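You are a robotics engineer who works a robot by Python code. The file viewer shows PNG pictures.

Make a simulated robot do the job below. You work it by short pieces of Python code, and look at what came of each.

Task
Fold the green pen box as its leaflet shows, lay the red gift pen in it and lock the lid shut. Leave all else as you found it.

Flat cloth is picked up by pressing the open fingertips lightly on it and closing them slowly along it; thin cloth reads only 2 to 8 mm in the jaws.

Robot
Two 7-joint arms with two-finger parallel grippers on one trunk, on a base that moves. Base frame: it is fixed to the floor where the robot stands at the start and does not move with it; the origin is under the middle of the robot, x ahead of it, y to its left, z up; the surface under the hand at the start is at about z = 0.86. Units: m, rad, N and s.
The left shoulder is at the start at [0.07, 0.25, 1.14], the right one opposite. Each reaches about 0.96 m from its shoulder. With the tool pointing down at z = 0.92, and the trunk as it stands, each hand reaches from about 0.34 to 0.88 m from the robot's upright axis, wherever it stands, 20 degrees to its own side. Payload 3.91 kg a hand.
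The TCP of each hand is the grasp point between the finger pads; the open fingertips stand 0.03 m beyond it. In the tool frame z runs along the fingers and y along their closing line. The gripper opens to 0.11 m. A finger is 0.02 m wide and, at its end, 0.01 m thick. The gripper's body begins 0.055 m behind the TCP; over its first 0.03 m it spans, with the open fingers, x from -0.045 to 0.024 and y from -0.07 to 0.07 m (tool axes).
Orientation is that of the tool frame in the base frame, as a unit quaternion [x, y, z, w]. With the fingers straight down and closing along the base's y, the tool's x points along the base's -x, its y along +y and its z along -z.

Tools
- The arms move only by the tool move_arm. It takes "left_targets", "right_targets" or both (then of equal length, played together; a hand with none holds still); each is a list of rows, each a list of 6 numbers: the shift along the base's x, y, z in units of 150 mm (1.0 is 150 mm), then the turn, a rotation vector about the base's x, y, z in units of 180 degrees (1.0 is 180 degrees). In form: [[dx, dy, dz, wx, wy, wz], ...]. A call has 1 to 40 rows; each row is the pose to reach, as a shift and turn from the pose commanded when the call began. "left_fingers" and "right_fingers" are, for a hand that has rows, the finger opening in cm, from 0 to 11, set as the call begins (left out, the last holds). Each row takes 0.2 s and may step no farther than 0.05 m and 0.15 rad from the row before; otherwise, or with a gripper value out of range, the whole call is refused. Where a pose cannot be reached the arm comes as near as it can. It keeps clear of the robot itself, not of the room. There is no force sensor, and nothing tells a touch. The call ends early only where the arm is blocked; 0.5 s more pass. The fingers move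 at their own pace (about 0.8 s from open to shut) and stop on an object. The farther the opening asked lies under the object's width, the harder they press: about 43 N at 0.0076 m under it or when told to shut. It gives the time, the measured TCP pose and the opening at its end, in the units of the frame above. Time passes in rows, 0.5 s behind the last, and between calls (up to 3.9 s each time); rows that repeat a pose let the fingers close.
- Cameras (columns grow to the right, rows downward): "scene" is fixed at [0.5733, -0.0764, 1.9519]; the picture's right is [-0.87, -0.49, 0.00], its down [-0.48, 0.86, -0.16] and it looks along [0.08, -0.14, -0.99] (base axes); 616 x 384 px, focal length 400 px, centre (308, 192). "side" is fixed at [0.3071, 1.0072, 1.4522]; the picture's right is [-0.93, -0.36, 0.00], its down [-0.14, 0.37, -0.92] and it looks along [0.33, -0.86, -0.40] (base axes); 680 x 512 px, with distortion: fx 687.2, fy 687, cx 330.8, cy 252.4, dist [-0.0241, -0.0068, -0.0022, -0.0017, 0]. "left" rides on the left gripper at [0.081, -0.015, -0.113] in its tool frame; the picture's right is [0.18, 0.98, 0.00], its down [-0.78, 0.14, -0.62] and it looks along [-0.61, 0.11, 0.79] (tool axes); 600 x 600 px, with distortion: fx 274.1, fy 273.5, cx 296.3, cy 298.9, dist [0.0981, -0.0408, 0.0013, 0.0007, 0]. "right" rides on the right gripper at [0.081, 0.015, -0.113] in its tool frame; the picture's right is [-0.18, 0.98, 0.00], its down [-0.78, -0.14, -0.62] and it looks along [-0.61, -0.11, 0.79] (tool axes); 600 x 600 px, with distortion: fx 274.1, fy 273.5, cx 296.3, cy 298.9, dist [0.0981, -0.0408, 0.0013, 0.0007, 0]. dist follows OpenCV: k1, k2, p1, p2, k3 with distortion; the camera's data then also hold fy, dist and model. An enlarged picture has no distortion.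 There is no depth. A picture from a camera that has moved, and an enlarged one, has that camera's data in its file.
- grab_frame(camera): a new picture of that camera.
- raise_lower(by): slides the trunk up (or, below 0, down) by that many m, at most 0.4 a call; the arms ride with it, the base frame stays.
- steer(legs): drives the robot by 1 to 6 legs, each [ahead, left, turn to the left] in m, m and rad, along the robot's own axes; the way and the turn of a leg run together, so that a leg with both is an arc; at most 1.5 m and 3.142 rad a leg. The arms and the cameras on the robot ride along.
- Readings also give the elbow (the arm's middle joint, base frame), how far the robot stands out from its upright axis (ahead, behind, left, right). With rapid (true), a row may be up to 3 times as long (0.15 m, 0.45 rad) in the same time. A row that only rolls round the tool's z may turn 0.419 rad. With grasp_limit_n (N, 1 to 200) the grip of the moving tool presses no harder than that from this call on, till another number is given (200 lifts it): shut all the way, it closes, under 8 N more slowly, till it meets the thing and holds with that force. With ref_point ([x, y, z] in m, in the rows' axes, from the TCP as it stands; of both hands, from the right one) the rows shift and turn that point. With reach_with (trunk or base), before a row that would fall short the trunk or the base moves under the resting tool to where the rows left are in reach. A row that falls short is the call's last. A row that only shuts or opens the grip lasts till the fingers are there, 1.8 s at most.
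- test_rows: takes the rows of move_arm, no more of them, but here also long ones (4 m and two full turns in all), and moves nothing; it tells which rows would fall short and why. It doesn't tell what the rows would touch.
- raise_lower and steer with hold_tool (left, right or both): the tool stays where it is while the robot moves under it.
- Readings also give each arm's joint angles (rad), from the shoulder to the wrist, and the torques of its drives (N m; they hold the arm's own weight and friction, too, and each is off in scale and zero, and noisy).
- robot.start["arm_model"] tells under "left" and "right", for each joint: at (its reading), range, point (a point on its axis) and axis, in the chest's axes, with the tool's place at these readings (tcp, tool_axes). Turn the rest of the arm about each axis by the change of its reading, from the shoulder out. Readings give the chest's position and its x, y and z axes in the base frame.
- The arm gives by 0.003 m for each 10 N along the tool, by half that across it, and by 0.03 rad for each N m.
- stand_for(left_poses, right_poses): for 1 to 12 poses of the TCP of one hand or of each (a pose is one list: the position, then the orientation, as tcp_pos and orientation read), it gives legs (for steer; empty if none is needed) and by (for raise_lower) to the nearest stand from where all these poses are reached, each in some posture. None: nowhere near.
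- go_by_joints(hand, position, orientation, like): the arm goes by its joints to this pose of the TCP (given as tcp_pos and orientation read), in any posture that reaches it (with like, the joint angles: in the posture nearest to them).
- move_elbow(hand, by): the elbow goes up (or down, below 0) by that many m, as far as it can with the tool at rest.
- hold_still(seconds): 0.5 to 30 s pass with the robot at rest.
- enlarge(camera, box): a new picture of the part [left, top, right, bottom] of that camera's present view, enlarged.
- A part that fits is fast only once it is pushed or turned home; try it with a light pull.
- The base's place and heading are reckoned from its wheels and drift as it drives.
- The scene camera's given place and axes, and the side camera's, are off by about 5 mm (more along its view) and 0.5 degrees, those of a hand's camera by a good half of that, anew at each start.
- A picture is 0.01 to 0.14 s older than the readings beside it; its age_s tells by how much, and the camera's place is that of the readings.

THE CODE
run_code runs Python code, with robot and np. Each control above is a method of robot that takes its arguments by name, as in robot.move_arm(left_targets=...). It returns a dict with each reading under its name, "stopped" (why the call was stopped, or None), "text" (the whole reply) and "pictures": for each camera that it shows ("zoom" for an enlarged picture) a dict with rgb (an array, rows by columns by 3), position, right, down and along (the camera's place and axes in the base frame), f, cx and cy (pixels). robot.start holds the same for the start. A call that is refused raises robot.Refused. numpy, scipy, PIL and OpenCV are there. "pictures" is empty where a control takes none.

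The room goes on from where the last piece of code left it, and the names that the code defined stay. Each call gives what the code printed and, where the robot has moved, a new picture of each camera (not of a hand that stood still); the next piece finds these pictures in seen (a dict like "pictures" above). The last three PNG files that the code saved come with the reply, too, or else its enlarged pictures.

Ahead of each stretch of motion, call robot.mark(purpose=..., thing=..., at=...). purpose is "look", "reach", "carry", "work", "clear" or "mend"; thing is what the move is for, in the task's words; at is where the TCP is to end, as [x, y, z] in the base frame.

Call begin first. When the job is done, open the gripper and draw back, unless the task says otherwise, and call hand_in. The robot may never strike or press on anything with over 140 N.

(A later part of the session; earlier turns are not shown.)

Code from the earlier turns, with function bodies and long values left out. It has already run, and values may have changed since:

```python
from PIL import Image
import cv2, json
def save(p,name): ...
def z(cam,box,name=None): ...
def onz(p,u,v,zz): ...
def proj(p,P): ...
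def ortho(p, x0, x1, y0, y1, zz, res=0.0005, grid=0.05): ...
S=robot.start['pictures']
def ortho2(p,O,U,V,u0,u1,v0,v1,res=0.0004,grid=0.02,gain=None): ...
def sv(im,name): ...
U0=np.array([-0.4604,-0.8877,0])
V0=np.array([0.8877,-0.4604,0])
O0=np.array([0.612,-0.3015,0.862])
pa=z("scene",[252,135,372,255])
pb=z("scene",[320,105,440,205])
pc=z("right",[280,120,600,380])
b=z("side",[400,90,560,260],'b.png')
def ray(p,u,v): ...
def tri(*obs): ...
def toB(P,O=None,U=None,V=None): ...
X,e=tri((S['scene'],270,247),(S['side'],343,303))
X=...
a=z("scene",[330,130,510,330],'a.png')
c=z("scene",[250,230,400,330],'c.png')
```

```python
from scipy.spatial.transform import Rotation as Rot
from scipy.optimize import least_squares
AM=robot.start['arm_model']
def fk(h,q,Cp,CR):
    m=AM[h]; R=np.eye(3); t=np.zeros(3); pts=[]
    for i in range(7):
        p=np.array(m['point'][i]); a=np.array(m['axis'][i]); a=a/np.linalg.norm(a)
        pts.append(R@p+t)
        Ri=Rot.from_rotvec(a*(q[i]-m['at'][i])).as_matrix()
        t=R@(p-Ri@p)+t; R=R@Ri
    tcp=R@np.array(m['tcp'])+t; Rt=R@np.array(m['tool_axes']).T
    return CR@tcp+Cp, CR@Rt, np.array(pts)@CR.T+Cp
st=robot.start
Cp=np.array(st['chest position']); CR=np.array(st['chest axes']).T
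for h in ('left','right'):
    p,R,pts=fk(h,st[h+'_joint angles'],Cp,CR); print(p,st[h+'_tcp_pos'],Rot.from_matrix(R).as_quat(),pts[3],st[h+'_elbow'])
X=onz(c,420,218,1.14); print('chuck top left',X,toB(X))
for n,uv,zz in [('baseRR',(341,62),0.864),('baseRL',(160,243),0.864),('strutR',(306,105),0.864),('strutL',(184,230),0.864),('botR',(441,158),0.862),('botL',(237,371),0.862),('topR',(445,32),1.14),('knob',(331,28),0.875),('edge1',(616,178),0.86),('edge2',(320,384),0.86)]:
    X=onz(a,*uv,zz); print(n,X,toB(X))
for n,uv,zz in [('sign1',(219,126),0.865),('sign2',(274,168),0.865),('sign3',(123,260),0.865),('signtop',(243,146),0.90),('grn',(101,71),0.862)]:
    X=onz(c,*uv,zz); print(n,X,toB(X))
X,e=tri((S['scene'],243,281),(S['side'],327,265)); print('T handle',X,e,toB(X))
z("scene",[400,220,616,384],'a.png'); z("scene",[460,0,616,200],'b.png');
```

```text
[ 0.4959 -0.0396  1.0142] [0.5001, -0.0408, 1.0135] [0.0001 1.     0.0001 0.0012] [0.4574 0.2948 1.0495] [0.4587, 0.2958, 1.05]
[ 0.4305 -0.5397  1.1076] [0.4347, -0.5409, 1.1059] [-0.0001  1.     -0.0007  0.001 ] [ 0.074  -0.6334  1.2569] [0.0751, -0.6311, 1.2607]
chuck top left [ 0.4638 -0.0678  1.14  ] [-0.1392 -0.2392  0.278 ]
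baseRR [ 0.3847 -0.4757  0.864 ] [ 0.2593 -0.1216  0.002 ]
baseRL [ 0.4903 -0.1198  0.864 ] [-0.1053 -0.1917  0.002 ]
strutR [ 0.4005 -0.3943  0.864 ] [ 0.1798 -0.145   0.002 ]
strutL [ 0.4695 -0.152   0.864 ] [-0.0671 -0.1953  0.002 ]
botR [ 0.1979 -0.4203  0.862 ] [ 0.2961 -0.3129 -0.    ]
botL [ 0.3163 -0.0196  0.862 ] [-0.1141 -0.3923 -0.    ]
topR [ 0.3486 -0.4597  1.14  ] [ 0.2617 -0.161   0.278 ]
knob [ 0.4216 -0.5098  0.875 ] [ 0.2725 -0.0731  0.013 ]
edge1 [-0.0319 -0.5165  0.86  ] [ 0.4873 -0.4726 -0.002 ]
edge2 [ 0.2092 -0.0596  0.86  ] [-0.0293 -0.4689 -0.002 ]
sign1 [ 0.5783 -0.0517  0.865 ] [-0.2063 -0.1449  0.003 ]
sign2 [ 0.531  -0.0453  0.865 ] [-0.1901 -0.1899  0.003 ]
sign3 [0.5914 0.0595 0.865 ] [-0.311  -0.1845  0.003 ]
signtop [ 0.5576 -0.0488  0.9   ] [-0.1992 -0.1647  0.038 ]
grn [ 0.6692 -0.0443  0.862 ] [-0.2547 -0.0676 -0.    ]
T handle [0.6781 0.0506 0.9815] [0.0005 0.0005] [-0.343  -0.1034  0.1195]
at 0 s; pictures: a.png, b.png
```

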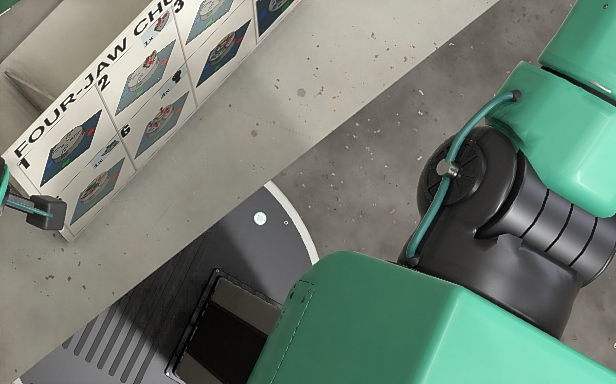

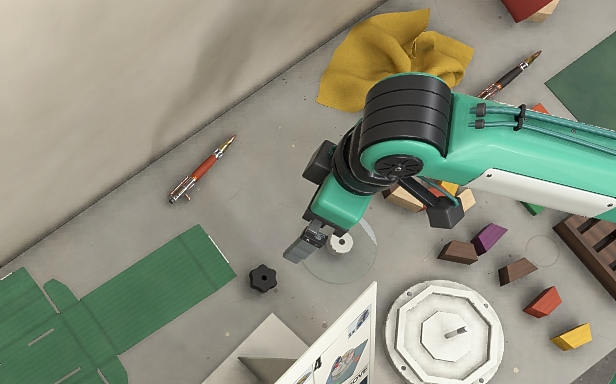

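```python
ZT=0.86
Z=np.array([0,0,1.])
OB=np.array([O0[0],O0[1],ZT])+0.012*U0+0.008*V0   # provisional blank frame
def W(u,v,zz): return OB+(u*U0+v*V0+zz*Z)/1000.
def Bc(P):
    d=np.asarray(P)-OB; return np.stack([d@U0,d@V0,d[...,2]],-1)*1000
def quadpts(A,B,C,D,n=30,m=24):
    s,t=np.meshgrid(np.linspace(0,1,n),np.linspace(0,1,m)); s=s.reshape(-1,1);t=t.reshape(-1,1)
    A,B,C,D=map(np.array,(A,B,C,D)); return (A*(1-s)+B*s)*(1-t)+(D*(1-s)+C*s)*t
sh=0.010*U0+0.007*V0
fence=quadpts([0.3163,-0.0196,0.86],[0.1979,-0.4203,0.86],[0.3486,-0.4597,1.14],[0.4638,-0.0678,1.14],45,34)+sh
strutL=quadpts([0.4695,-0.152,0.864],[0.31,-0.10,0.864],[0.41,-0.133,1.06],[0.41,-0.133,1.06],12,20)+sh
strutR=quadpts([0.4005,-0.3943,0.864],[0.235,-0.346,0.864],[0.342,-0.377,1.06],[0.342,-0.377,1.06],12,20)+sh
green=quadpts([0.6692,-0.0443,0.86],[0.846,0.34,0.86],[0.9785,0.2648,1.139],[0.8026,-0.1131,1.139],45,34)+sh
th=np.array([[0.6781+d*0.94,0.0506-d*0.33,zz] for d in np.linspace(-0.045,0.045,7) for zz in (0.97,0.985)]+[[0.6781-0.03,0.08,zz] for zz in np.linspace(0.87,0.97,6)])
sign=quadpts([0.5576,-0.0488,0.90],[0.567,0.06,0.90],[0.567,0.06,0.87],[0.5576,-0.0488,0.87],10,3)
from scipy.spatial import cKDTree
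OBS=dict(fence=np.vstack([fence,strutL,strutR]),green=green,small=np.vstack([th,sign]))
TREES={k:cKDTree(v) for k,v in OBS.items()}
wp=np.array([0.7152,-0.4398,0]); wd=np.array([0.8397-0.5831,-0.1862+0.7235,0]); wd/=np.linalg.norm(wd); wn=np.array([wd[1],-wd[0],0])
def boxsph(x0,x1,y0,y1,z0,z1,r):
    g=lambda a,b: np.linspace(a+r,b-r,max(1,int(np.ceil((b-a-2*r)/r))+1)) if b-a>2*r else np.array([(a+b)/2])
    return [[x,y,zz,r] for x in g(x0,x1) for y in g(y0,y1) for zz in g(z0,z1)]
def toolsph(h,w):
    s=-1 if h=='left' else 1
    L=boxsph(-0.025,0.024,-0.07,0.07,-0.075,-0.055,0.008)+boxsph(-0.027,0.027,-0.075,0.075,-0.105,-0.075,0.01)+boxsph(-0.047,-0.02,-0.035,0.035,-0.10,-0.06,0.01)
    L+=[[0,0,zz,0.036] for zz in (-0.11,-0.13,-0.15)]+[[0.088,s*0.015,-0.123,0.024]]+[[x,s*0.01,-0.13,0.008] for x in (0.04,0.05,0.06,0.07)]
    for sg in (-1,1):
        a,b=sorted((sg*w/2,sg*(w/2+0.010))); L+=boxsph(-0.01,0.01,a,b,0.0,0.03,0.005)
        a,b=sorted((sg*w/2,sg*(w/2+0.017))); L+=boxsph(-0.012,0.012,a,b,-0.055,0.002,0.007)
    return np.array(L)
def spheres(h,q,Cp,CR,w=0.11):
    p,R,pts=fk(h,q,Cp,CR)
    T=toolsph(h,w); out=[np.c_[T[:,:3]@R.T+p,T[:,3]]]
    for t in np.linspace(0,1,12): out.append([[*(pts[5]*(1-t)+pts[3]*t),0.045+0.012*t]])
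    out.append([[*pts[5],0.056]]); out.append([[*pts[3],0.068]])
    for t in np.linspace(0,1,10): out.append([[*(pts[3]*(1-t)+pts[1]*t),0.06]])
    return np.vstack(out)
def clear(Sp):
    d={k:float((t.query(Sp[:,:3])[0]-Sp[:,3]).min()) for k,t in TREES.items()}
    d['wall']=float((-(Sp[:,:3]-wp)@wn-Sp[:,3]).min())
    return {k:round(v*1000) for k,v in d.items()}
def sdist(A,B):
    return round(1000*float((np.linalg.norm(A[:,None,:3]-B[None,:,:3],axis=-1)-A[:,None,3]-B[None,:,3]).min()))
def ik(h,p,R,q0,Cp,CR,wq=0.002):
    rg=np.array(AM[h]['range']); lo,hi=rg[:,0]+0.02,rg[:,1]-0.02
    q0=np.clip(q0,lo+1e-4,hi-1e-4)
    def f(q):
        pp,RR,_=fk(h,q,Cp,CR); return np.r_[pp-p,0.2*Rot.from_matrix(RR@R.T).as_rotvec(),wq*(q-q0)]
    s=least_squares(f,q0,bounds=(lo,hi),max_nfev=60); e=f(s.x)
    return s.x,np.linalg.norm(e[:6])
def chest(head,dz,xy=(0.0034,-0.0029)):
    return np.array([xy[0],xy[1],1.139+dz]),Rot.from_euler('z',head).as_matrix()
def toolR(camdir,lean_u=0,lean_v=0):
    # camdir: angle (deg) of tool x from +U toward +V ; lean: body leans toward +u / +v by deg
    a=np.radians(camdir); x=np.cos(a)*U0+np.sin(a)*V0; zz=-Z; R=np.c_[x,np.cross(zz,x),zz]
    return Rot.from_rotvec(-U0*np.radians(lean_v)).as_matrix()@Rot.from_rotvec(V0*np.radians(lean_u)).as_matrix()@R
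print(np.cross(U0,V0), -toolR(0,30,0)[:,2]@U0, -toolR(0,0,30)[:,2]@V0)
for h in ('left','right'): print(h,clear(spheres(h,st[h+'_joint angles'],Cp,CR)))
rng=np.random.default_rng(0)
def explore(h,tip,R,C,n=14,w=0.11):
    rg=np.array(AM[h]['range']); out=[]
    for i in range(n):
        q,e=ik(h,tip-0.03*R[:,2],R,rng.uniform(rg[:,0],rg[:,1]),*C)
        if e<0.001:
            c=clear(spheres(h,q,*C,w)); out.append((min(c.values()),q.round(2),Bc(fk(h,q,*C)[2][3]).round(),c))
    out.sort(key=lambda t:-t[3]['fence']); return out
import time; t0=time.time()
for head in (0,-0.47):
  for dz in (0.15,0.25,0.35):
    o=explore('right',W(-75,-80,0),toolR(0),chest(head,dz)); print(head,dz,len(o)); [print('   ',x) for x in o[:2]]
print(time.time()-t0)
```

```text
[0. 0. 1.] 0.4999902032931897 0.4999902032931897
left {'fence': 14, 'green': 207, 'small': 104, 'wall': 315}
right {'fence': 62, 'green': 491, 'small': 479, 'wall': 158}
0 0.15 5
    (-44, array([ 0.96,  0.69, -1.27,  1.66,  1.11, -1.51, -0.18]), array([ 284., -165.,  253.]), {'fence': -44, 'green': 139, 'small': 124, 'wall': 147})
    (-51, array([ 0.45,  0.24, -0.36,  1.66, -2.74,  1.99,  2.45]), array([ 187., -306.,   87.]), {'fence': -51, 'green': 139, 'small': 124, 'wall': 147})
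0 0.25 5
    (-45, array([ 0.65,  0.55, -0.99,  1.48,  0.83, -1.5 , -0.37]), array([ 263., -225.,  260.]), {'fence': -45, 'green': 139, 'small': 124, 'wall': 147})
    (-46, array([ 0.33,  0.11, -0.24,  1.48,  0.19, -1.78, -0.86]), array([ 160., -361.,  161.]), {'fence': -46, 'green': 139, 'small': 124, 'wall': 147})
0 0.35 4
    (36, array([ 0.98,  0.52, -1.74,  1.22, -1.95,  0.99,  2.92]), array([ 217., -166.,  431.]), {'fence': 36, 'green': 139, 'small': 124, 'wall': 147})
    (32, array([ 0.96,  0.52, -1.7 ,  1.22,  1.17, -1.01, -0.24]), array([ 221., -170.,  424.]), {'fence': 32, 'green': 139, 'small': 124, 'wall': 147})
-0.47 0.15 4
    (12, array([ 1.57, -0.07, -2.21,  1.18, -1.29,  0.99,  2.74]), array([ 205., -220.,  419.]), {'fence': 12, 'green': 139, 'small': 124, 'wall': 147})
    (8, array([ 1.55, -0.05, -2.16,  1.18,  1.8 , -1.02, -0.39]), array([ 211., -219.,  411.]), {'fence': 8, 'green': 139, 'small': 124, 'wall': 147})
-0.47 0.25 3
    (23, array([ 1.42, -0.18, -2.38,  0.97, -1.19,  0.85,  2.64]), array([ 164., -233.,  458.]), {'fence': 23, 'green': 139, 'small': 124, 'wall': 147})
    (-42, array([ 0.91, -0.03, -1.29,  0.97, -2.28,  1.42,  2.54]), array([ 216., -299.,  289.]), {'fence': -42, 'green': 139, 'small': 124, 'wall': 147})
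-0.47 0.35 8
    (7, array([ 1.11, -0.23, -2.24,  0.57, -1.35,  0.9 ,  2.46]), array([ 140., -278.,  447.]), {'fence': 7, 'green': 139, 'small': 125, 'wall': 147})
    (1, array([ 1.07, -0.21, -2.1 ,  0.57, -1.51,  0.94,  2.47]), array([ 148., -282.,  436.]), {'fence': 1, 'green': 139, 'small': 124, 'wall': 147})
15.43456482887268
at 0 s; pictures: none, as the robot has not moved
```

```python
def fkf(h):
    m=AM[h]; P=np.array(m['point']); A=np.array(m['axis']); A/=np.linalg.norm(A,axis=1)[:,None]; at=np.array(m['at'])
    K=np.array([[[0,-a[2],a[1]],[a[2],0,-a[0]],[-a[1],a[0],0]] for a in A]); K2=K@K
    tcp=np.array(m['tcp']); Rt=np.array(m['tool_axes']).T; uu,_,vv=np.linalg.svd(Rt); Rt=uu@vv
    def f(q,Cp,CR):
        R=CR.copy(); t=Cp.copy(); pts=np.zeros((7,3)); ax=np.zeros((7,3))
        for i in range(7):
            pts[i]=R@P[i]+t; ax[i]=R@A[i]; d=q[i]-at[i]
            Ri=np.eye(3)+np.sin(d)*K[i]+(1-np.cos(d))*K2[i]
            R=R@Ri; t=pts[i]-R@P[i]
        return R@tcp+t,R@Rt,pts,ax
    return f
FK={h:fkf(h) for h in ('left','right')}
def fk(h,q,Cp,CR): return FK[h](q,Cp,CR)[:3]
def ik(h,p,R,q0,Cp,CR,ez=None,it=60):
    rg=np.array(AM[h]['range']); lo,hi=rg[:,0]+0.03,rg[:,1]-0.03
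    q=np.clip(np.array(q0,float),lo,hi)
    for k in range(it):
        pp,RR,pts,ax=FK[h](q,Cp,CR)
        e=np.r_[p-pp,0.2*Rot.from_matrix(R@RR.T).as_rotvec()]
        J=np.vstack([np.cross(ax,pp-pts).T,0.2*ax.T])
        if ez is not None:
            Je=np.r_[np.cross(ax[:3],pts[3]-pts[:3])[:,2],0,0,0,0]
            J=np.vstack([J,0.05*Je]); e=np.r_[e,0.05*(ez-pts[3,2])]
        if np.linalg.norm(e)<1e-5: break
        free=np.ones(7,bool)
        for _ in range(3):
            Jf=J*free; dq=Jf.T@np.linalg.solve(Jf@Jf.T+1e-5*np.eye(len(e)),e)
            bad=((q<=lo+1e-9)&(dq<0))|((q>=hi-1e-9)&(dq>0))
            if not bad.any(): break
            free&=~bad
        dq*=min(1,0.3/max(1e-9,np.abs(dq).max())); q=np.clip(q+dq,lo,hi)
        if np.abs(dq).max()<1e-5: break
    return q,np.linalg.norm(e[:6])
KEY={'right':[('R1',(195,0,0),(0,0,0)),('R2',(112,0,160),(0,-55,0)),('R3',(165,0,95),(0,60,0)),('R4',(-85,0,150),(0,-30,0)),('R5',(38,0,175),(0,15,0)),('pen',(305,100,0),(15,-10,-20)),('put',(-37,-30,10),(0,-10,0))],
'left':[('L1',(-125,0,2),(-90,-15,0)),('earN',(25,-85,12),(-180,-28,0)),('earF',(25,85,12),(-180,-28,-15)),('liftN',(-87,-110,0),(-180,-10,0)),('over',(-87,30,45),(-180,-10,0)),('liftF',(-37,60,0),(-180,-10,0)),('flap',(-140,-30,5),(-90,-10,0))]}
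QN={'left':[1.0,0.5,-1.5,1.4,1.3,-1.4,0.5],'right':[0.8,0.9,-1.3,1.5,1.3,-1.3,0.0]}
def scan(h,tip,ang,C,ezs=(0.25,0.3,0.35,0.4,0.45),w=0.06):
    R=toolR(*ang); p=W(*tip)-0.03*R[:,2]; out=[]
    for ez in ezs:
        q,e=ik(h,p,R,QN[h],*C,ez=ZT+ez)
        if e<0.001:
            c=clear(spheres(h,q,*C,w)); out.append((round(Bc(fk(h,q,*C)[2][3])[2]),c['fence'],q.round(2),c))
    return out
for head,dz in ((0,0.25),(0,0.34),(-0.3,0.25),(-0.3,0.34)):
    print('==',head,dz)
    for h in KEY:
        for n,tip,ang in KEY[h]:
            o=scan(h,tip,ang,chest(head,dz))
            print(n,[(a,b) for a,b,_,_ in o], (o[-1][2],min(o[-1][3]['green'],o[-1][3]['small']),o[-1][3]['wall']) if o else None)
```

```text
== 0 0.25
R1 [(250, -9), (300, 6), (350, 15), (400, 28), (450, 44)] (array([ 1.18,  1.09, -1.88,  1.47,  1.43, -0.91, -0.64]), 392, 76)
R2 [(468, 112), (468, 112), (468, 112), (469, 112), (469, 113)] (array([ 1.41,  0.61, -1.98,  1.36,  1.26, -1.98, -0.3 ]), 147, 70)
R3 [(250, 78), (300, 96), (350, 104), (400, 108), (427, 110)] (array([ 0.62,  1.28, -1.25,  1.34,  2.83, -0.86, -1.99]), 402, 79)
R4 [(378, 37), (378, 38), (379, 38), (400, 61), (450, 112)] (array([ 1.36,  0.38, -1.73,  1.14,  1.34, -1.78, -0.3 ]), 63, 65)
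R5 [(250, -32), (300, 1), (350, 38), (400, 72), (450, 103)] (array([ 1.15,  1.08, -1.38,  1.69,  1.48, -1.18, -0.52]), 280, 72)
pen [(250, 28), (300, 48), (350, 56), (400, 64), (450, 72)] (array([ 1.16,  1.13, -1.91,  1.31,  1.04, -0.76, -0.73]), 468, 18)
put [(250, -51), (300, -41), (350, 2), (400, 51), (450, 83)] (array([ 1.36,  0.55, -2.09,  1.33,  1.48, -1.1 , -0.22]), 140, 98)
L1 [] None
earN [] None
earF [] None
liftN [(250, -5), (300, 12), (350, 15), (400, 15), (450, 13)] (array([ 1.39, -0.36, -2.45,  0.86,  2.25, -0.77, -1.07]), 83, 176)
over [] None
liftF [] None
flap [] None
== 0 0.34
R1 [(250, -45), (300, -34), (350, -13), (400, 10), (450, 33)] (array([ 0.78,  0.96, -1.47,  1.24,  1.3 , -0.92, -0.75]), 392, 76)
R2 [(463, 100), (463, 100), (464, 100), (464, 100), (464, 101)] (array([ 1.11,  0.56, -1.7 ,  1.17,  0.98, -1.98, -0.39]), 147, 70)
R3 [(258, -22), (300, 52), (350, 78), (400, 91), (450, 99)] (array([ 0.51,  1.09, -1.18,  1.09,  2.82, -0.93, -2.11]), 402, 79)
R4 [(362, 19), (363, 19), (364, 20), (400, 52), (450, 105)] (array([ 1.11,  0.3 , -1.47,  0.96,  1.03, -1.77, -0.4 ]), 63, 65)
R5 [(259, -14), (300, 3), (350, 31), (400, 65), (450, 98)] (array([ 0.75,  0.96, -1.02,  1.58,  1.28, -1.21, -0.6 ]), 280, 72)
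pen [(261, -38), (300, -5), (350, 24), (400, 43), (450, 59)] (array([ 0.76,  0.98, -1.48,  1.06,  0.93, -0.72, -0.85]), 468, 18)
put [(264, -41), (300, -41), (350, -13), (400, 33), (450, 71)] (array([ 1.1 ,  0.48, -1.87,  1.1 ,  1.32, -1.1 , -0.32]), 140, 98)
L1 [] None
earN [] None
earF [] None
liftN [(364, -23), (367, -23), (400, -13), (417, -10)] (array([ 1.01, -0.37, -2.05,  0.44,  1.75, -0.93, -1.21]), 83, 176)
over [] None
liftF [] None
flap [] None
== -0.3 0.25
R1 [(250, -24), (300, -4), (350, 3), (400, 15), (450, 31)] (array([ 1.36,  0.61, -2.1 ,  1.21,  1.64, -0.9 , -0.77]), 392, 76)
R2 [(442, 75), (442, 75), (443, 75), (443, 75), (450, 79)] (array([ 1.38,  0.15, -1.98,  1.  ,  1.19, -1.96, -0.51]), 147, 70)
R3 [(250, 73), (300, 93), (350, 101), (400, 103), (409, 103)] (array([ 1.12,  0.87, -1.74,  1.13,  2.83, -0.92, -1.94]), 402, 79)
R4 [(332, 1), (333, 2), (350, 14), (400, 56), (450, 97)] (array([ 1.38, -0.16, -1.86,  0.64,  1.38, -1.71, -0.56]), 63, 65)
R5 [(250, -28), (300, 0), (350, 32), (400, 66), (450, 97)] (array([ 1.33,  0.62, -1.56,  1.42,  1.55, -1.19, -0.62]), 280, 72)
pen [(250, 12), (300, 35), (350, 45), (400, 51), (450, 57)] (array([ 1.36,  0.63, -2.21,  1.05,  1.3 , -0.69, -0.85]), 468, 18)
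put [(250, -44), (300, -50), (350, -13), (400, 26), (450, 56)] (array([ 1.4 ,  0.06, -2.25,  0.98,  1.74, -1.06, -0.45]), 140, 98)
L1 [(266, 20), (300, 68), (350, 86), (400, 93), (441, 92)] (array([ 1.39, -0.08, -2.54,  0.68,  2.64, -0.8 ,  0.17]), 27, 83)
earN [(250, 9), (300, 19), (350, 23), (400, 28), (450, 34)] (array([ 1.4 , -0.07, -2.34,  1.04,  2.46, -0.53, -1.16]), 107, 154)
earF [] None
liftN [(250, 36), (300, 43), (350, 45), (400, 46), (450, 46)] (array([ 1.4 ,  0.11, -2.22,  1.24,  1.77, -0.74, -0.68]), 83, 176)
over [(319, -12), (320, -12), (350, 38), (400, 68), (444, 82)] (array([ 1.39, -0.21, -2.54,  0.49,  2.57, -0.96, -1.3 ]), 34, 36)
liftF [] None
flap [(250, 58), (300, 83), (350, 93), (400, 99), (450, 100)] (array([ 1.4 ,  0.05, -2.32,  0.91,  2.15, -0.8 ,  0.48]), 22, 113)
== -0.3 0.34
R1 [(280, -41), (300, -37), (350, -26), (400, -3), (450, 21)] (array([ 1.08,  0.53, -1.85,  0.95,  1.5 , -0.9 , -0.89]), 392, 76)
R2 [(420, 49), (421, 50), (422, 50), (422, 51), (450, 71)] (array([ 1.14,  0.08, -1.74,  0.74,  0.86, -1.91, -0.62]), 147, 70)
R3 [(291, 1), (300, 31), (350, 69), (400, 83), (434, 88)] (array([ 0.94,  0.71, -1.63,  0.83,  2.83, -1.01, -2.07]), 402, 79)
R4 [(466, 95)] (array([ 1.1 , -0.37, -0.82,  0.17,  0.21, -1.62, -0.83]), 64, 65)
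R5 [(295, 6), (300, 8), (350, 33), (400, 63), (450, 94)] (array([ 1.05,  0.55, -1.32,  1.3 ,  1.33, -1.22, -0.71]), 280, 72)
pen [(304, -44), (305, -44), (350, 2), (400, 24), (450, 41)] (array([ 1.09,  0.52, -1.98,  0.74,  1.27, -0.64, -1.01]), 468, 18)
put [(325, -43), (325, -43), (350, -27), (400, 11), (450, 44)] (array([ 1.15, -0.02, -2.13,  0.66,  1.62, -1.06, -0.58]), 140, 98)
L1 [] None
earN [(306, -38), (306, -38), (350, -14), (400, 3), (450, 19)] (array([ 1.16, -0.13, -2.29,  0.73,  2.44, -0.6 , -1.33]), 107, 154)
earF [] None
liftN [(275, -22), (300, 7), (350, 22), (400, 30), (450, 36)] (array([ 1.16,  0.07, -2.1 ,  0.98,  1.66, -0.77, -0.81]), 83, 176)
over [] None
liftF [] None
flap [(341, 12), (342, 13), (350, 34), (400, 66), (450, 78)] (array([ 1.16, -0.06, -2.28,  0.53,  2.18, -0.83,  0.28]), 22, 113)
at 0 s; pictures: none, as the robot has not moved
```

```python
pa=z("scene",[400,220,616,384])
for uv in [(340,255),(318,262),(300,285),(250,384),(465,293),(616,365),(218,268),(165,370),(262,290)]:
    print(uv,[onz(pa,*uv,zz)[:2].round(3).tolist() for zz in (0.3,0.6,0.86,1.1,1.2,1.3)])
z("side",[520,200,680,400],'a.png')
res=[]
for head in (-0.4,-0.55,-0.7):
  for dz in (0.12,0.2):
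    for du,dv in ((0,0),(-0.08,0),(0.08,0),(0,0.04),(-0.08,0.04)):
        xy=np.array([0.0034,-0.0029])+du*U0[:2]+dv*V0[:2]
        row=[]
        for h in KEY:
            for n,tip,ang in KEY[h]:
                o=scan(h,tip,ang,chest(head,dz,xy),ezs=(0.40,))
                row.append(o[0][1] if o else None)
        print(head,dz,du,dv,row)
```

```text
(340, 255) [[-0.224, -0.194], [-0.079, -0.173], [0.046, -0.154], [0.162, -0.137], [0.21, -0.13], [0.259, -0.123]]
(318, 262) [[-0.197, -0.165], [-0.057, -0.149], [0.064, -0.135], [0.176, -0.122], [0.223, -0.117], [0.269, -0.112]]
(300, 285) [[-0.186, -0.117], [-0.048, -0.11], [0.071, -0.103], [0.182, -0.097], [0.228, -0.095], [0.274, -0.092]]
(250, 384) [[-0.181, 0.066], [-0.044, 0.04], [0.075, 0.018], [0.184, -0.003], [0.23, -0.012], [0.276, -0.02]]
(465, 293) [[-0.434, -0.241], [-0.251, -0.211], [-0.092, -0.185], [0.054, -0.161], [0.115, -0.151], [0.176, -0.141]]
(616, 365) [[-0.699, -0.258], [-0.468, -0.225], [-0.268, -0.197], [-0.083, -0.17], [-0.006, -0.159], [0.071, -0.148]]
(218, 268) [[-0.053, -0.074], [0.06, -0.075], [0.159, -0.075], [0.25, -0.075], [0.288, -0.075], [0.326, -0.075]]
(165, 370) [[-0.048, 0.115], [0.065, 0.08], [0.162, 0.05], [0.253, 0.022], [0.29, 0.011], [0.328, -0.001]]
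(262, 290) [[-0.134, -0.078], [-0.005, -0.078], [0.106, -0.078], [0.209, -0.077], [0.252, -0.077], [0.294, -0.077]]
-0.4 0.12 0 0 [18, 62, 112, 55, 66, 54, 25, 128, 50, 56, 47, 111, 47, 122]
-0.4 0.12 -0.08 0 [1, 63, 89, 53, 63, 31, 25, 138, 56, None, 47, 118, 19, 126]
-0.4 0.12 0.08 0 [31, 50, 126, None, 71, 71, 17, 109, 39, 53, 47, 95, 52, 106]
-0.4 0.12 0 0.04 [34, 85, 121, 52, 74, 71, 40, 148, 66, 97, 47, 136, 97, 126]
-0.4 0.12 -0.08 0.04 [14, 84, 99, 55, 66, 49, 38, 148, 68, 94, 47, 146, 90, 126]
-0.4 0.2 0 0 [14, 63, 105, 55, 65, 49, 22, 123, 47, 44, 47, 105, 20, 119]
-0.4 0.2 -0.08 0 [-2, 64, 81, 54, 63, 26, 22, 133, 52, None, 47, 111, None, 126]
-0.4 0.2 0.08 0 [27, 48, 123, None, 69, 66, 14, 104, 35, 47, 46, 90, 46, 102]
-0.4 0.2 0 0.04 [30, 88, 116, 52, 72, 67, 36, 144, 63, 89, 47, 131, 89, 126]
-0.4 0.2 -0.08 0.04 [11, 87, 94, 53, 65, 45, 35, 148, 68, 84, 47, 141, 75, 126]
-0.55 0.12 0 0 [4, 37, 103, None, 63, 36, 11, 145, 65, 94, 47, 133, 95, 126]
-0.55 0.12 -0.08 0 [-9, 41, 79, 54, 63, 13, 14, 148, 68, 93, 47, 144, 89, 126]
-0.55 0.12 0.08 0 [14, None, 121, None, 64, 51, None, 127, 52, 82, 47, 116, 85, 118]
-0.55 0.12 0 0.04 [21, 63, 115, None, 67, 58, 25, 148, 68, 124, 47, 155, 130, 126]
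-0.55 0.12 -0.08 0.04 [4, 65, 93, 52, 63, 36, 26, 148, 68, 130, 47, 165, 134, 126]
-0.55 0.2 0 0 [0, 33, 94, None, 63, 30, 9, 141, 62, 87, 47, 129, 87, 126]
-0.55 0.2 -0.08 0 [-11, 40, 68, 53, 64, 7, 11, 148, 68, 84, 47, 139, 76, 126]
-0.55 0.2 0.08 0 [10, None, 112, None, 64, 46, None, 122, 49, 76, 47, 111, 78, 115]
-0.55 0.2 0 0.04 [17, 64, 108, None, 66, 53, 22, 148, 68, 119, 47, 150, 123, 126]
-0.55 0.2 -0.08 0.04 [1, 66, 85, 54, 63, 31, 23, 148, 68, 123, 47, 162, 126, 126]
-0.7 0.12 0 0 [-11, None, 90, None, 64, 6, None, 148, 68, 120, 47, 149, 124, 126]
-0.7 0.12 -0.08 0 [-16, 29, 63, None, 63, -14, 5, 148, 68, 126, 47, 162, 130, 126]
-0.7 0.12 0.08 0 [-6, None, 108, None, 63, 21, None, 137, 62, 104, 47, 130, 106, 125]
-0.7 0.12 0 0.04 [5, 37, 105, None, 63, 39, 3, 148, 68, 141, 47, 167, 137, 126]
-0.7 0.12 -0.08 0.04 [-7, 43, 82, None, 63, 16, 14, 148, 68, 155, 47, 180, 162, 126]
-0.7 0.2 0 0 [-14, None, 76, None, 63, -5, None, 148, 68, 114, 47, 145, 118, 126]
-0.7 0.2 -0.08 0 [-17, 28, 46, None, 63, -24, 3, 148, 68, 120, 47, 158, 123, 126]
-0.7 0.2 0.08 0 [-10, None, 97, None, 64, 7, None, 133, 59, 99, 47, 125, 103, 122]
-0.7 0.2 0 0.04 [2, 34, 96, None, 63, 33, -9, 148, 68, 140, 47, 163, 148, 126]
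-0.7 0.2 -0.08 0.04 [-10, 41, 71, None, 64, 10, 12, 148, 68, 150, 47, 176, 156, 126]
at 0 s; pictures: a.png
```

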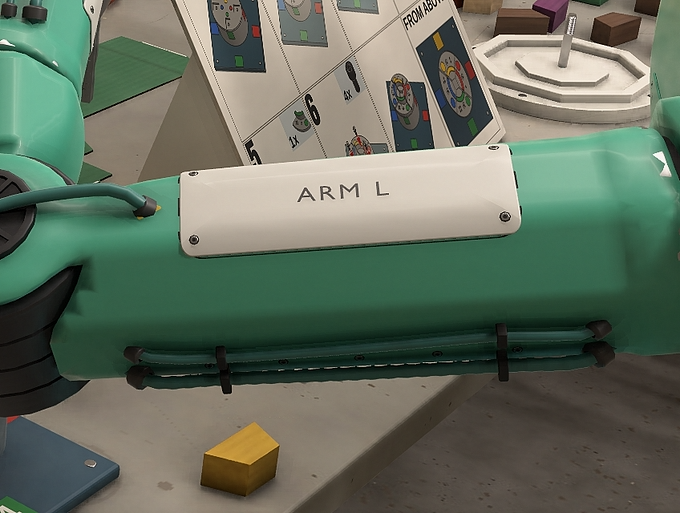

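```python
from scipy.spatial.transform import Slerp
CMD={h:[np.array(st[h+'_tcp_pos']),Rot.from_quat(st[h+'_orientation']).as_matrix()] for h in ('left','right')}
LAST=dict(st); LOG=[]
def meas(h,r=None):
    r=r or LAST; return np.array(r[h+'_tcp_pos']),Rot.from_quat(r[h+'_orientation']).as_matrix()
def CH(r=None):
    r=r or LAST; return np.array(r['chest position']),np.array(r['chest axes']).T
def sync(*hs):
    for h in hs: CMD[h]=list(meas(h))
def upd(r):
    LAST.update({k:v for k,v in r.items() if k!='pictures'}); 
    if r.get('stopped'): print('STOPPED',r['stopped'])
    return r
def status(hs=('left','right')):
    Sp={}
    for h in ('left','right'):
        Sp[h]=spheres(h,LAST[h+'_joint angles'],*CH(),LAST[h+'_gripper_width'])
    for h in hs:
        p,R=meas(h)
        print(h,'tip',Bc(p+0.03*R[:,2]).round(1),'err',(Bc(p)-Bc(CMD[h][0])).round(1),'rot',np.degrees(Rot.from_matrix(R@CMD[h][1].T).as_rotvec()).round(2),'w',LAST[h+'_gripper_width'],'elbow',Bc(np.array(LAST[h+'_elbow'])).round(),'\n   q',LAST[h+'_joint angles'],'tq',LAST[h+'_joint torques'],clear(Sp[h]))
    print('arms apart',sdist(Sp['left'],Sp['right']),'clock',LAST['clock'])
def rows_of(h,poses):
    p0,R0=CMD[h]
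    return [list(map(float,np.r_[(p-p0)/0.15,Rot.from_matrix(R@R0.T).as_rotvec()/np.pi])) for p,R in poses]
def seg(a,b,n,ease=True):
    out=[]; rv=Rot.from_matrix(b[1]@a[1].T).as_rotvec()
    for i in range(1,n+1):
        t=i/n
        if ease: t=0.5*t+0.5*(t*t*(3-2*t))
        out.append((a[0]+(b[0]-a[0])*t,Rot.from_rotvec(rv*t).as_matrix()@a[1]))
    return out
def play(left=None,right=None,**kw):
    n=max(len(left or []),len(right or [])); args={}
    for h,P in (('left',left),('right',right)):
        if P: args[h+'_targets']=rows_of(h,list(P)+[P[-1]]*(n-len(P)))
    r=upd(robot.move_arm(**args,**kw))
    for h,P in (('left',left),('right',right)):
        if P: CMD[h]=[P[-1][0].copy(),P[-1][1].copy()]
    LOG.append(r); return r
p,R=CMD['left']
robot.mark(purpose="reach",thing="green pen box",at=[0.51,0.01,1.09])
P=seg(CMD['left'],(p+np.array([0.008,0.03,0.015]),R),2,False); P+=seg(P[-1],(p+np.array([0.012,0.05,0.075]),R),3,False)
play(left=P); status(['left'])
robot.mark(purpose="reach",thing="green pen box",at=[0.51,-0.21,1.24])
r=upd(robot.raise_lower(by=0.15)); print(r['text'])
sync('left','right'); status()
```

```text
left tip [-242.  -242.5  199.6] err [-0.2 -2.7  1.1] rot [0. 0. 0.] w 0.11 elbow [-525. -459.  316.] 
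   q [1.653, 0.335, -1.297, 1.78, 1.712, -1.848, 1.477] tq [24.18, 0.81, 9.52, 0.05, 0.18, 0.2, 0.15] {'fence': 32, 'green': 230, 'small': 144, 'wall': 328}
arms apart 349 clock 2.1
clock: 4.5
left_tcp_pos: [0.511, 0.01, 1.2388]
left_orientation: [0.001, 1.0, 0.0, -0.001]
left_gripper_width: 0.11
left_joint angles: [1.651, 0.335, -1.297, 1.78, 1.71, -1.848, 1.477]
left_joint torques: [24.01, 0.05, 9.37, -0.44, 0.22, 0.04, 0.24]
left_elbow: [0.4501, 0.3624, 1.3264]
right_tcp_pos: [0.4343, -0.5414, 1.2551]
right_orientation: [0.001, 1.0, 0.001, -0.001]
right_gripper_width: 0.1101
right_joint angles: [0.134, 1.861, 0.056, 1.876, 1.904, -1.663, 0.309]
right_joint torques: [12.02, 15.36, 13.26, -6.56, 0.0, -0.1, 0.41]
right_elbow: [0.0762, -0.6356, 1.4056]
trunk travel left (down, up): [-0.725, 0.215]
robot x, y, heading: [0.0021, -0.0034, -0.005]
stands out: [0.555, 0.29, 0.431, 0.712]
chest position: [0.0047, -0.0027, 1.2895]
chest axes: [[1.0, 0.0, -0.0035], [0.0, 1.0, 0.0018], [0.0035, -0.0018, 1.0]]
left tip [-242.  -241.1  348.8] err [0. 0. 0.] rot [0. 0. 0.] w 0.11 elbow [-527. -457.  466.] 
   q [1.651, 0.335, -1.297, 1.78, 1.71, -1.848, 1.477] tq [24.01, 0.05, 9.37, -0.44, 0.22, 0.04, 0.24] {'fence': 84, 'green': 297, 'small': 256, 'wall': 326}
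right tip [282.7 -55.4 365.1] err [0. 0. 0.] rot [0. 0. 0.] w 0.1101 elbow [ 531. -330.  546.] 
   q [0.134, 1.861, 0.056, 1.876, 1.904, -1.663, 0.309] tq [12.02, 15.36, 13.26, -6.56, 0.0, -0.1, 0.41] {'fence': 115, 'green': 514, 'small': 553, 'wall': 157}
arms apart 349 clock 4.5
at 5 s; pictures: scene, right, left, side
```

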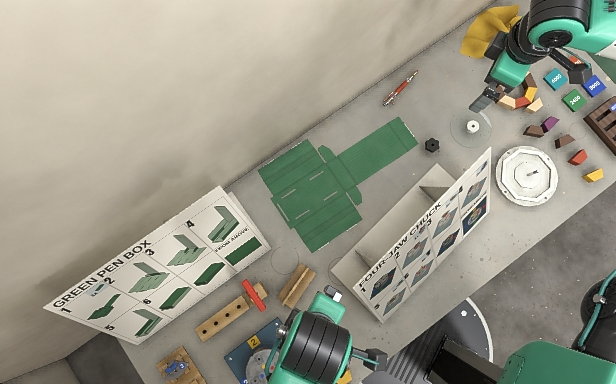

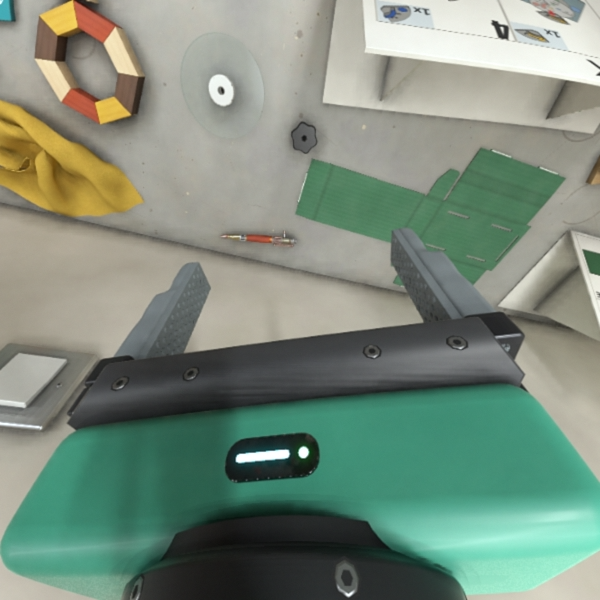

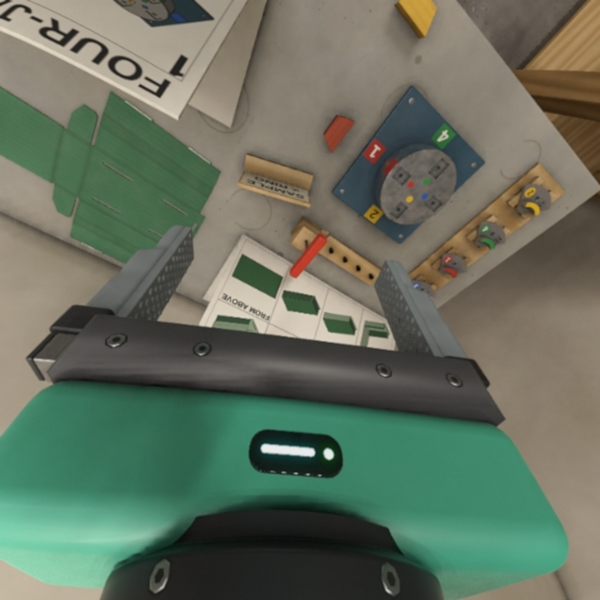

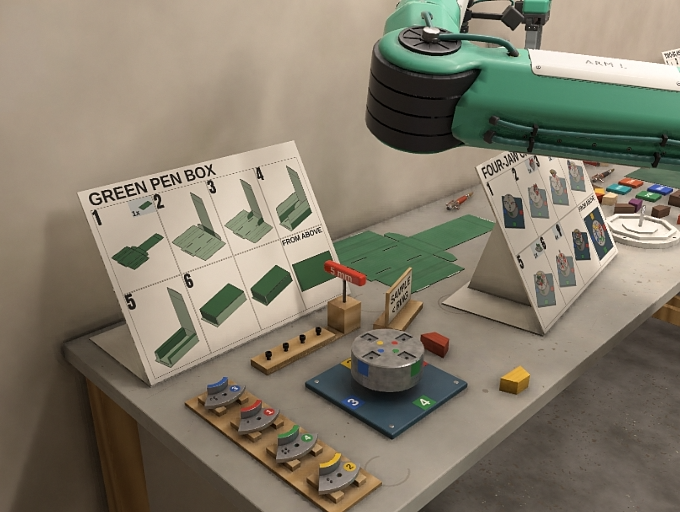

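```python
SIDE0=z("side",[330,195,510,300],'a.png')
V1=dict(seen)
robot.mark(purpose="reach",thing="green pen box",at=[0.50,-0.22,1.24])
r=upd(robot.steer(legs=[[0.033,-0.009,-0.40]],hold_tool="right")); print(r['text'])
sync('left','right'); status()
```

```text
clock: 8.4
left_tcp_pos: [0.502, -0.2092, 1.238]
left_orientation: [0.203, 0.979, 0.001, -0.001]
left_gripper_width: 0.11
left_joint angles: [1.653, 0.333, -1.295, 1.782, 1.712, -1.85, 1.48]
left_joint torques: [23.82, 0.05, 9.54, -0.02, 0.09, 0.11, 0.17]
left_elbow: [0.591, 0.1373, 1.3241]
right_tcp_pos: [0.4283, -0.5458, 1.2544]
right_orientation: [0.006, 1.0, 0.001, -0.003]
right_gripper_width: 0.1101
right_joint angles: [-0.609, 2.414, 0.604, 1.728, 2.213, -1.312, 0.175]
right_joint torques: [23.3, 6.73, 10.89, -8.88, -0.22, 0.06, 0.46]
right_elbow: [0.066, -0.5828, 1.533]
trunk travel left (down, up): [-0.725, 0.215]
robot x, y, heading: [0.0311, -0.0178, -0.41]
stands out: [0.631, 0.29, 0.432, 0.597]
chest position: [0.0346, -0.0174, 1.2893]
chest axes: [[0.9174, -0.3979, -0.004], [0.3979, 0.9174, 0.0009], [0.0033, -0.0024, 1.0]]
left tip [ -43.3 -148.2  348. ] err [0. 0. 0.] rot [0. 0. 0.] w 0.11 elbow [-392. -229.  464.] 
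   q [1.653, 0.333, -1.295, 1.782, 1.712, -1.85, 1.48] tq [23.82, 0.05, 9.54, -0.02, 0.09, 0.11, 0.17] {'fence': 89, 'green': 279, 'small': 283, 'wall': 240}
right tip [289.5 -58.8 364.4] err [0. 0. 0.] rot [0. 0. 0.] w 0.1101 elbow [ 489. -363.  673.] 
   q [-0.609, 2.414, 0.604, 1.728, 2.213, -1.312, 0.175] tq [23.3, 6.73, 10.89, -8.88, -0.22, 0.06, 0.46] {'fence': 113, 'green': 518, 'small': 554, 'wall': 162}
arms apart 189 clock 8.4
at 8 s; pictures: scene, right, left, side, a.png
```

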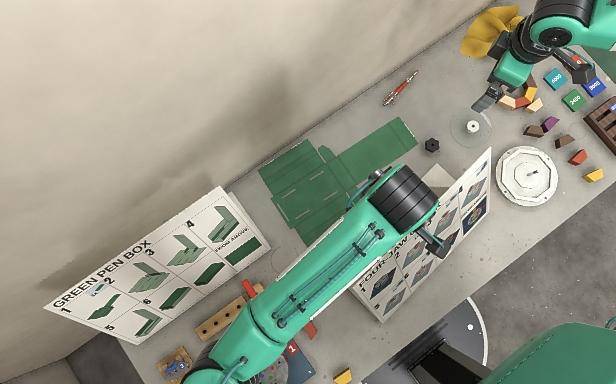

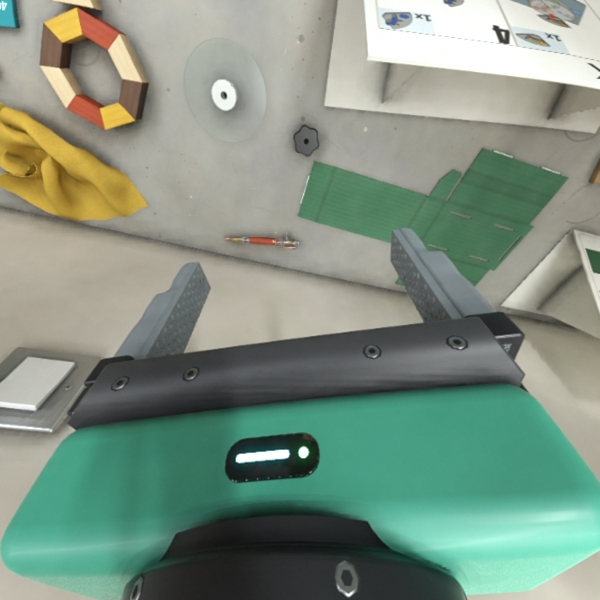

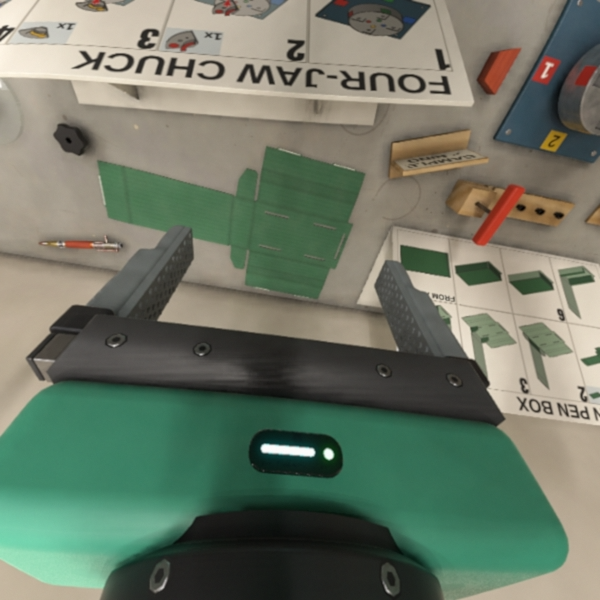

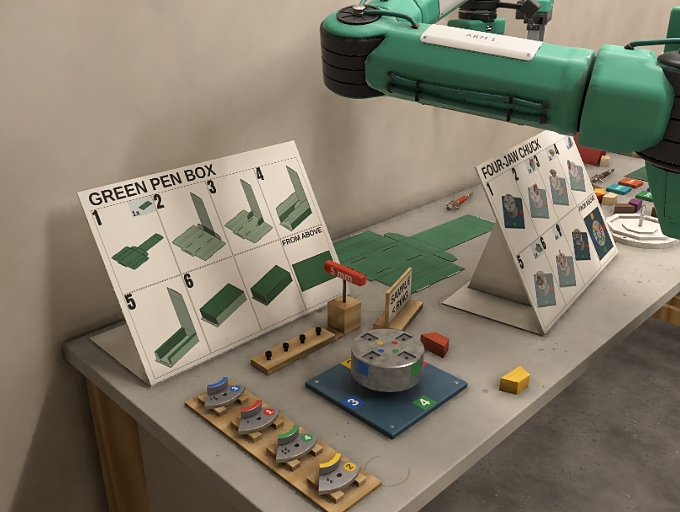

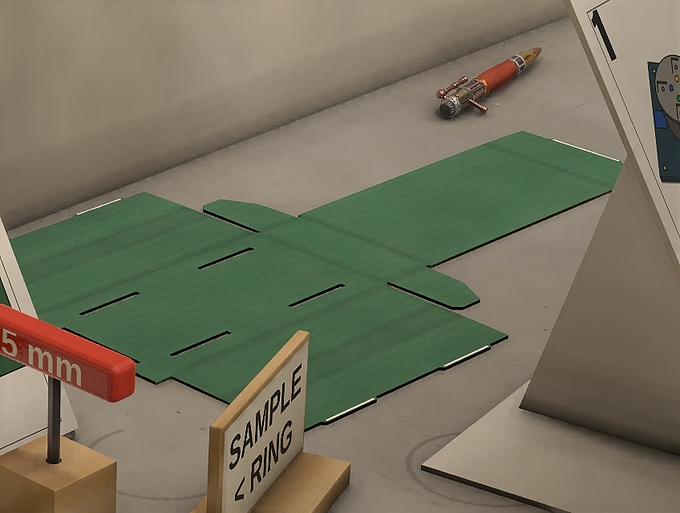

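```python
from scipy.ndimage import map_coordinates, gaussian_filter
half=[(-183.5,0),(-183.5,50.3),(-172.5,50.3),(-172.3,102),(-171,136.7),(-4.7,136.7),(-2.8,102),(-2.5,50.3)]
EDG=[]
def addE(a,b,sg): EDG.append((np.array([a[0],a[1]*sg]),np.array([b[0],b[1]*sg]),sg))
for sg in (1,-1):
    for a_,b_ in [((-183.5,0),(-183.5,50.3)),((-172.5,52),(-172.3,102)),((-172.3,102),(-171,136.7)),((-171,136.7),(-155,136.7)),((-112,136.7),(-64,136.7)),((-19,136.7),(-4.7,136.7)),((-4.7,136.7),(-2.8,102)),((6,97.5),(21.3,97.5)),((21.3,97.5),(32,77)),((32,77),(33.7,50)),((39,50),(211.5,50)),((211.5,50),(248,48)),((248,48),(248,29))]:
        addE(a_,b_,sg)
SP=[];SN=[]
for a_,b_,sg in EDG:
    L=np.linalg.norm(b_-a_); d=(b_-a_)/L; n=np.array([-d[1],d[0]])*sg
    for t in np.arange(3,L-2,4.): SP.append(a_+d*t); SN.append(n)
SP=np.array(SP);SN=np.array(SN)
def greenness(p):
    im=np.asarray(p['rgb']).astype(float); return gaussian_filter(im[...,1]-(im[...,0]+im[...,2])/2,0.7)
def bpts(x,uv):  # x: du,dv,yaw,z(top, mm rel. ZT),scale
    c,s=np.cos(x[2]),np.sin(x[2]); u=x[4]*(c*uv[:,0]-s*uv[:,1])+x[0]; v=x[4]*(s*uv[:,0]+c*uv[:,1])+x[1]
    return OB+(u[:,None]*U0+v[:,None]*V0+x[3]*Z)/1000
def findedges(p,x,rng_mm=6,e=None):
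    g=greenness(p); H,Wd=g.shape; ts=np.arange(-rng_mm,rng_mm+0.01,0.1); out=[]
    pc=camfix(p,e) if e is not None else p
    for i in range(len(SP)):
        uv=proj(pc,bpts(x,SP[i]+ts[:,None]*SN[i]))
        if uv.min()<2 or uv[:,0].max()>Wd-3 or uv[:,1].max()>H-3: continue
        pr=map_coordinates(g,[uv[:,1],uv[:,0]],order=1); hi=np.median(pr[:12]); lo=np.median(pr[-12:])
        if hi<18 or hi>52 or lo>9: continue
        k=np.argmax(pr<(hi+lo)/2)
        if k<3: continue
        out.append((i,uv[k-1]+(uv[k]-uv[k-1])*(pr[k-1]-(hi+lo)/2)/(pr[k-1]-pr[k])))
    return np.array([o[0] for o in out]),np.array([o[1] for o in out])
def camfix(p,e):
    if 'Rt' not in p: Rt=np.eye(3)
    else: Rt=p['Rt']
    dR=Rot.from_rotvec(Rt@np.radians(e[3:6])).as_matrix(); q=dict(p)
    q['position']=np.array(p['position'])+Rt@np.array(e[:3])/1000
    for k in ('right','down','along'): q[k]=dR@np.array(p[k])
    return q
def zh(cam,box,name=None):
    p=z(cam,box,name); p['cam']=cam
    if cam in ('left','right'): p['Rt']=meas(cam)[1]; p['tcp']=meas(cam)[0]
    return p
def fit1(p,x0,e=None):
    x=np.array(x0,float); pc=camfix(p,e) if e is not None else p
    for rg in (12,5,3):
        idx,uv=findedges(pc,x,rg)
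        def f(y):
            xx=np.r_[y,x[3:]]; a=proj(pc,bpts(xx,SP[idx])); b=proj(pc,bpts(xx,SP[idx]+SN[idx])); t=proj(pc,bpts(xx,SP[idx]+SN[idx][:,::-1]*[1,-1]))-a
            n=t[:,::-1]*[1,-1]; n/=np.linalg.norm(n,axis=1)[:,None]
            return ((uv-a)*n).sum(1)/((b-a)*n).sum(1)
        s=least_squares(f,x[:3],loss='soft_l1',f_scale=0.5); x[:3]=s.x
    return x,idx,uv,np.std(f(s.x))
VIEWS=[]
for cam,box in (('left',[85,120,385,320]),('right',[285,120,585,320]),('scene',[250,105,430,260]),('side',[330,195,510,300])):
    p=zh(cam,box); x,idx,uv,sd=fit1(p,[0,0,0,2.5,0.996] if cam in('left','right') else [-12,-9,0,2.5,1]); print(cam,x,len(idx),sd); VIEWS.append(dict(p=p,idx=idx,uv=uv))
    if cam=='left':
        im=np.array(p['rgb']).copy()
        for q in uv: cv2.circle(im,tuple(int(round(t)) for t in q),1,(255,0,0),-1)
        sv(im,'a.png')
X,e=tri((seen['side'],410.5,267),(seen['scene'],311,267)); print('sign top',X,e,Bc(X))
C=CH()
for h,tip,ang in (('right',(195,0,90),(0,0,0)),('left',(-125,0,70),(-90,-15,0))):
    for o in scan(h,tip,ang,C,ezs=(0.4,0.45,0.5,0.55)): print(h,o)
```

```text
left [ 7.4808 -4.4228  0.0012  2.5     0.996 ] 220 0.3279321913804374
right [5.7699 2.3179 0.0003 2.5    0.996 ] 205 0.15712366578479386
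scene [-12.2565  -9.6609   0.0027   2.5      1.    ] 197 0.11954328935044006
side [-17.6441 -20.0484   0.025    2.5      1.    ] 9 0.056957034677161976
sign top [ 0.5579 -0.0547  0.9518] [0.0048 0.0048] [-206.1765 -169.6511   91.8   ]
right (400, 55, array([ 1.49,  0.7 , -1.76,  1.53,  1.52, -1.33, -0.66]), {'fence': 55, 'green': 404, 'small': 415, 'wall': 76})
right (450, 68, array([ 1.66,  0.66, -2.02,  1.53,  1.66, -1.18, -0.66]), {'fence': 68, 'green': 404, 'small': 415, 'wall': 76})
right (500, 81, array([ 1.81,  0.58, -2.28,  1.53,  1.83, -1.02, -0.7 ]), {'fence': 81, 'green': 404, 'small': 415, 'wall': 76})
right (548, 93, array([ 1.95,  0.45, -2.54,  1.53,  2.06, -0.85, -0.78]), {'fence': 93, 'green': 404, 'small': 415, 'wall': 76})
left (400, 138, array([ 1.51,  0.44, -1.86,  1.36,  1.78, -1.06,  0.77]), {'fence': 138, 'green': 27, 'small': 147, 'wall': 83})
left (450, 138, array([ 1.65,  0.38, -2.12,  1.36,  1.99, -0.91,  0.72]), {'fence': 138, 'green': 27, 'small': 147, 'wall': 83})
left (500, 138, array([ 1.79,  0.28, -2.38,  1.36,  2.29, -0.75,  0.58]), {'fence': 138, 'green': 27, 'small': 147, 'wall': 83})
left (526, 138, array([ 1.86,  0.2 , -2.54,  1.36,  2.52, -0.68,  0.46]), {'fence': 138, 'green': 27, 'small': 147, 'wall': 83})
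at 8 s; pictures: a.png
```

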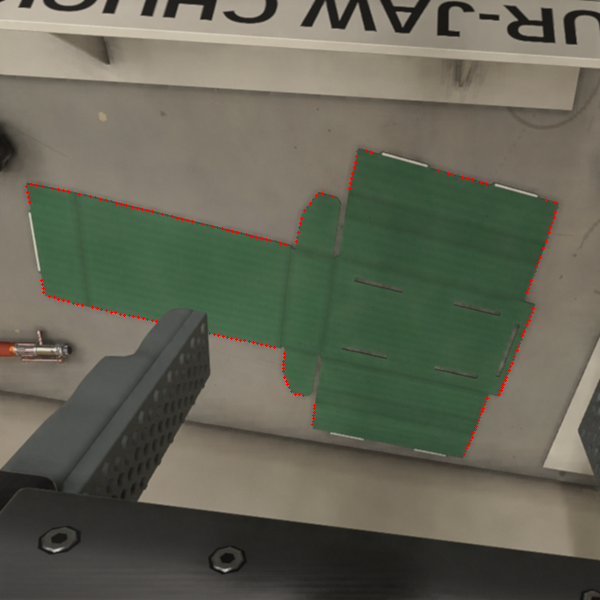

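```python
OB=OB+(6.5*U0-1*V0)/1000
sign=quadpts([0.5579,-0.0547,0.952],[0.567,0.06,0.952],[0.567,0.06,0.87],[0.5576,-0.0547,0.87],10,8)+sh
OBS['small']=np.vstack([th+sh,sign]); TREES['small']=cKDTree(OBS['small'])
def pose(tip,ang):
    R=toolR(*ang); return (W(*tip)-0.03*R[:,2],R)
def quat(R): return Rot.from_matrix(R).as_quat().tolist()
C=CH()
PR=pose((195,0,100),(0,0,0)); qR,e=ik('right',*PR,QN['right'],*C,ez=ZT+0.52); print(qR,e)
q0=np.array(LAST['right_joint angles'])
for t in np.linspace(0,1,11):
    q=q0+(qR-q0)*t; p,R,pts=fk('right',q,*C); print(round(t,1),Bc(p+0.03*R[:,2]).round(),(-R[:,2]).round(2),Bc(pts[3]).round(),clear(spheres('right',q,*C)))
P=seg(CMD['right'],PR,10)
print(robot.test_rows(right_targets=rows_of('right',P))['text'])
PL=pose((-115,0,90),(-90,-12,0))
print(robot.test_rows(left_targets=rows_of('left',seg(CMD['left'],PL,10)))['text'])
```

```text
[ 1.8751  0.5647 -2.3539  1.5472  1.8964 -0.9832 -0.7217] 2.082772567571326e-06
0.0 [279. -62. 369.] [-0.  0.  1.] [ 481. -361.  672.] {'fence': 113, 'green': 518, 'small': 511, 'wall': 162}
0.1 [414. -74. 378.] [-0.1  -0.    0.99] [ 542. -440.  657.] {'fence': 156, 'green': 645, 'small': 627, 'wall': 191}
0.2 [ 509. -106.  345.] [-0.19 -0.06  0.98] [ 590. -502.  609.] {'fence': 211, 'green': 739, 'small': 627, 'wall': 235}
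0.3 [ 549. -132.  276.] [-0.28 -0.16  0.95] [ 621. -536.  540.] {'fence': 236, 'green': 755, 'small': 627, 'wall': 266}
0.4 [ 530. -135.  195.] [-0.34 -0.28  0.9 ] [ 635. -535.  465.] {'fence': 217, 'green': 755, 'small': 627, 'wall': 267}
0.5 [ 464. -119.  126.] [-0.35 -0.41  0.84] [ 632. -501.  399.] {'fence': 165, 'green': 687, 'small': 618, 'wall': 242}
0.6 [371. -96.  81.] [-0.3  -0.51  0.81] [ 611. -441.  358.] {'fence': 115, 'green': 596, 'small': 528, 'wall': 204}
0.7 [277. -76.  61.] [-0.2  -0.54  0.82] [ 576. -368.  350.] {'fence': 83, 'green': 508, 'small': 443, 'wall': 159}
0.8 [207. -60.  57.] [-0.09 -0.47  0.88] [ 530. -298.  378.] {'fence': 49, 'green': 446, 'small': 383, 'wall': 125}
0.9 [178. -39.  67.] [-0.02 -0.29  0.96] [ 476. -245.  438.] {'fence': 57, 'green': 422, 'small': 366, 'wall': 101}
1.0 [195.   0. 100.] [-0.  0.  1.] [ 416. -220.  520.] {'fence': 90, 'green': 412, 'small': 391, 'wall': 77}
right hand would fall short: row 9, 10 (row 9: joint 1, 2 at its end (1 is at the shoulder); short by 0.019 m and 0.07 rad; another posture of the arm reaches the last pose; with reach_with the robot looks for a place from which the rows are in reach)
every row is in reach
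at 8 s; pictures: scene, side
```

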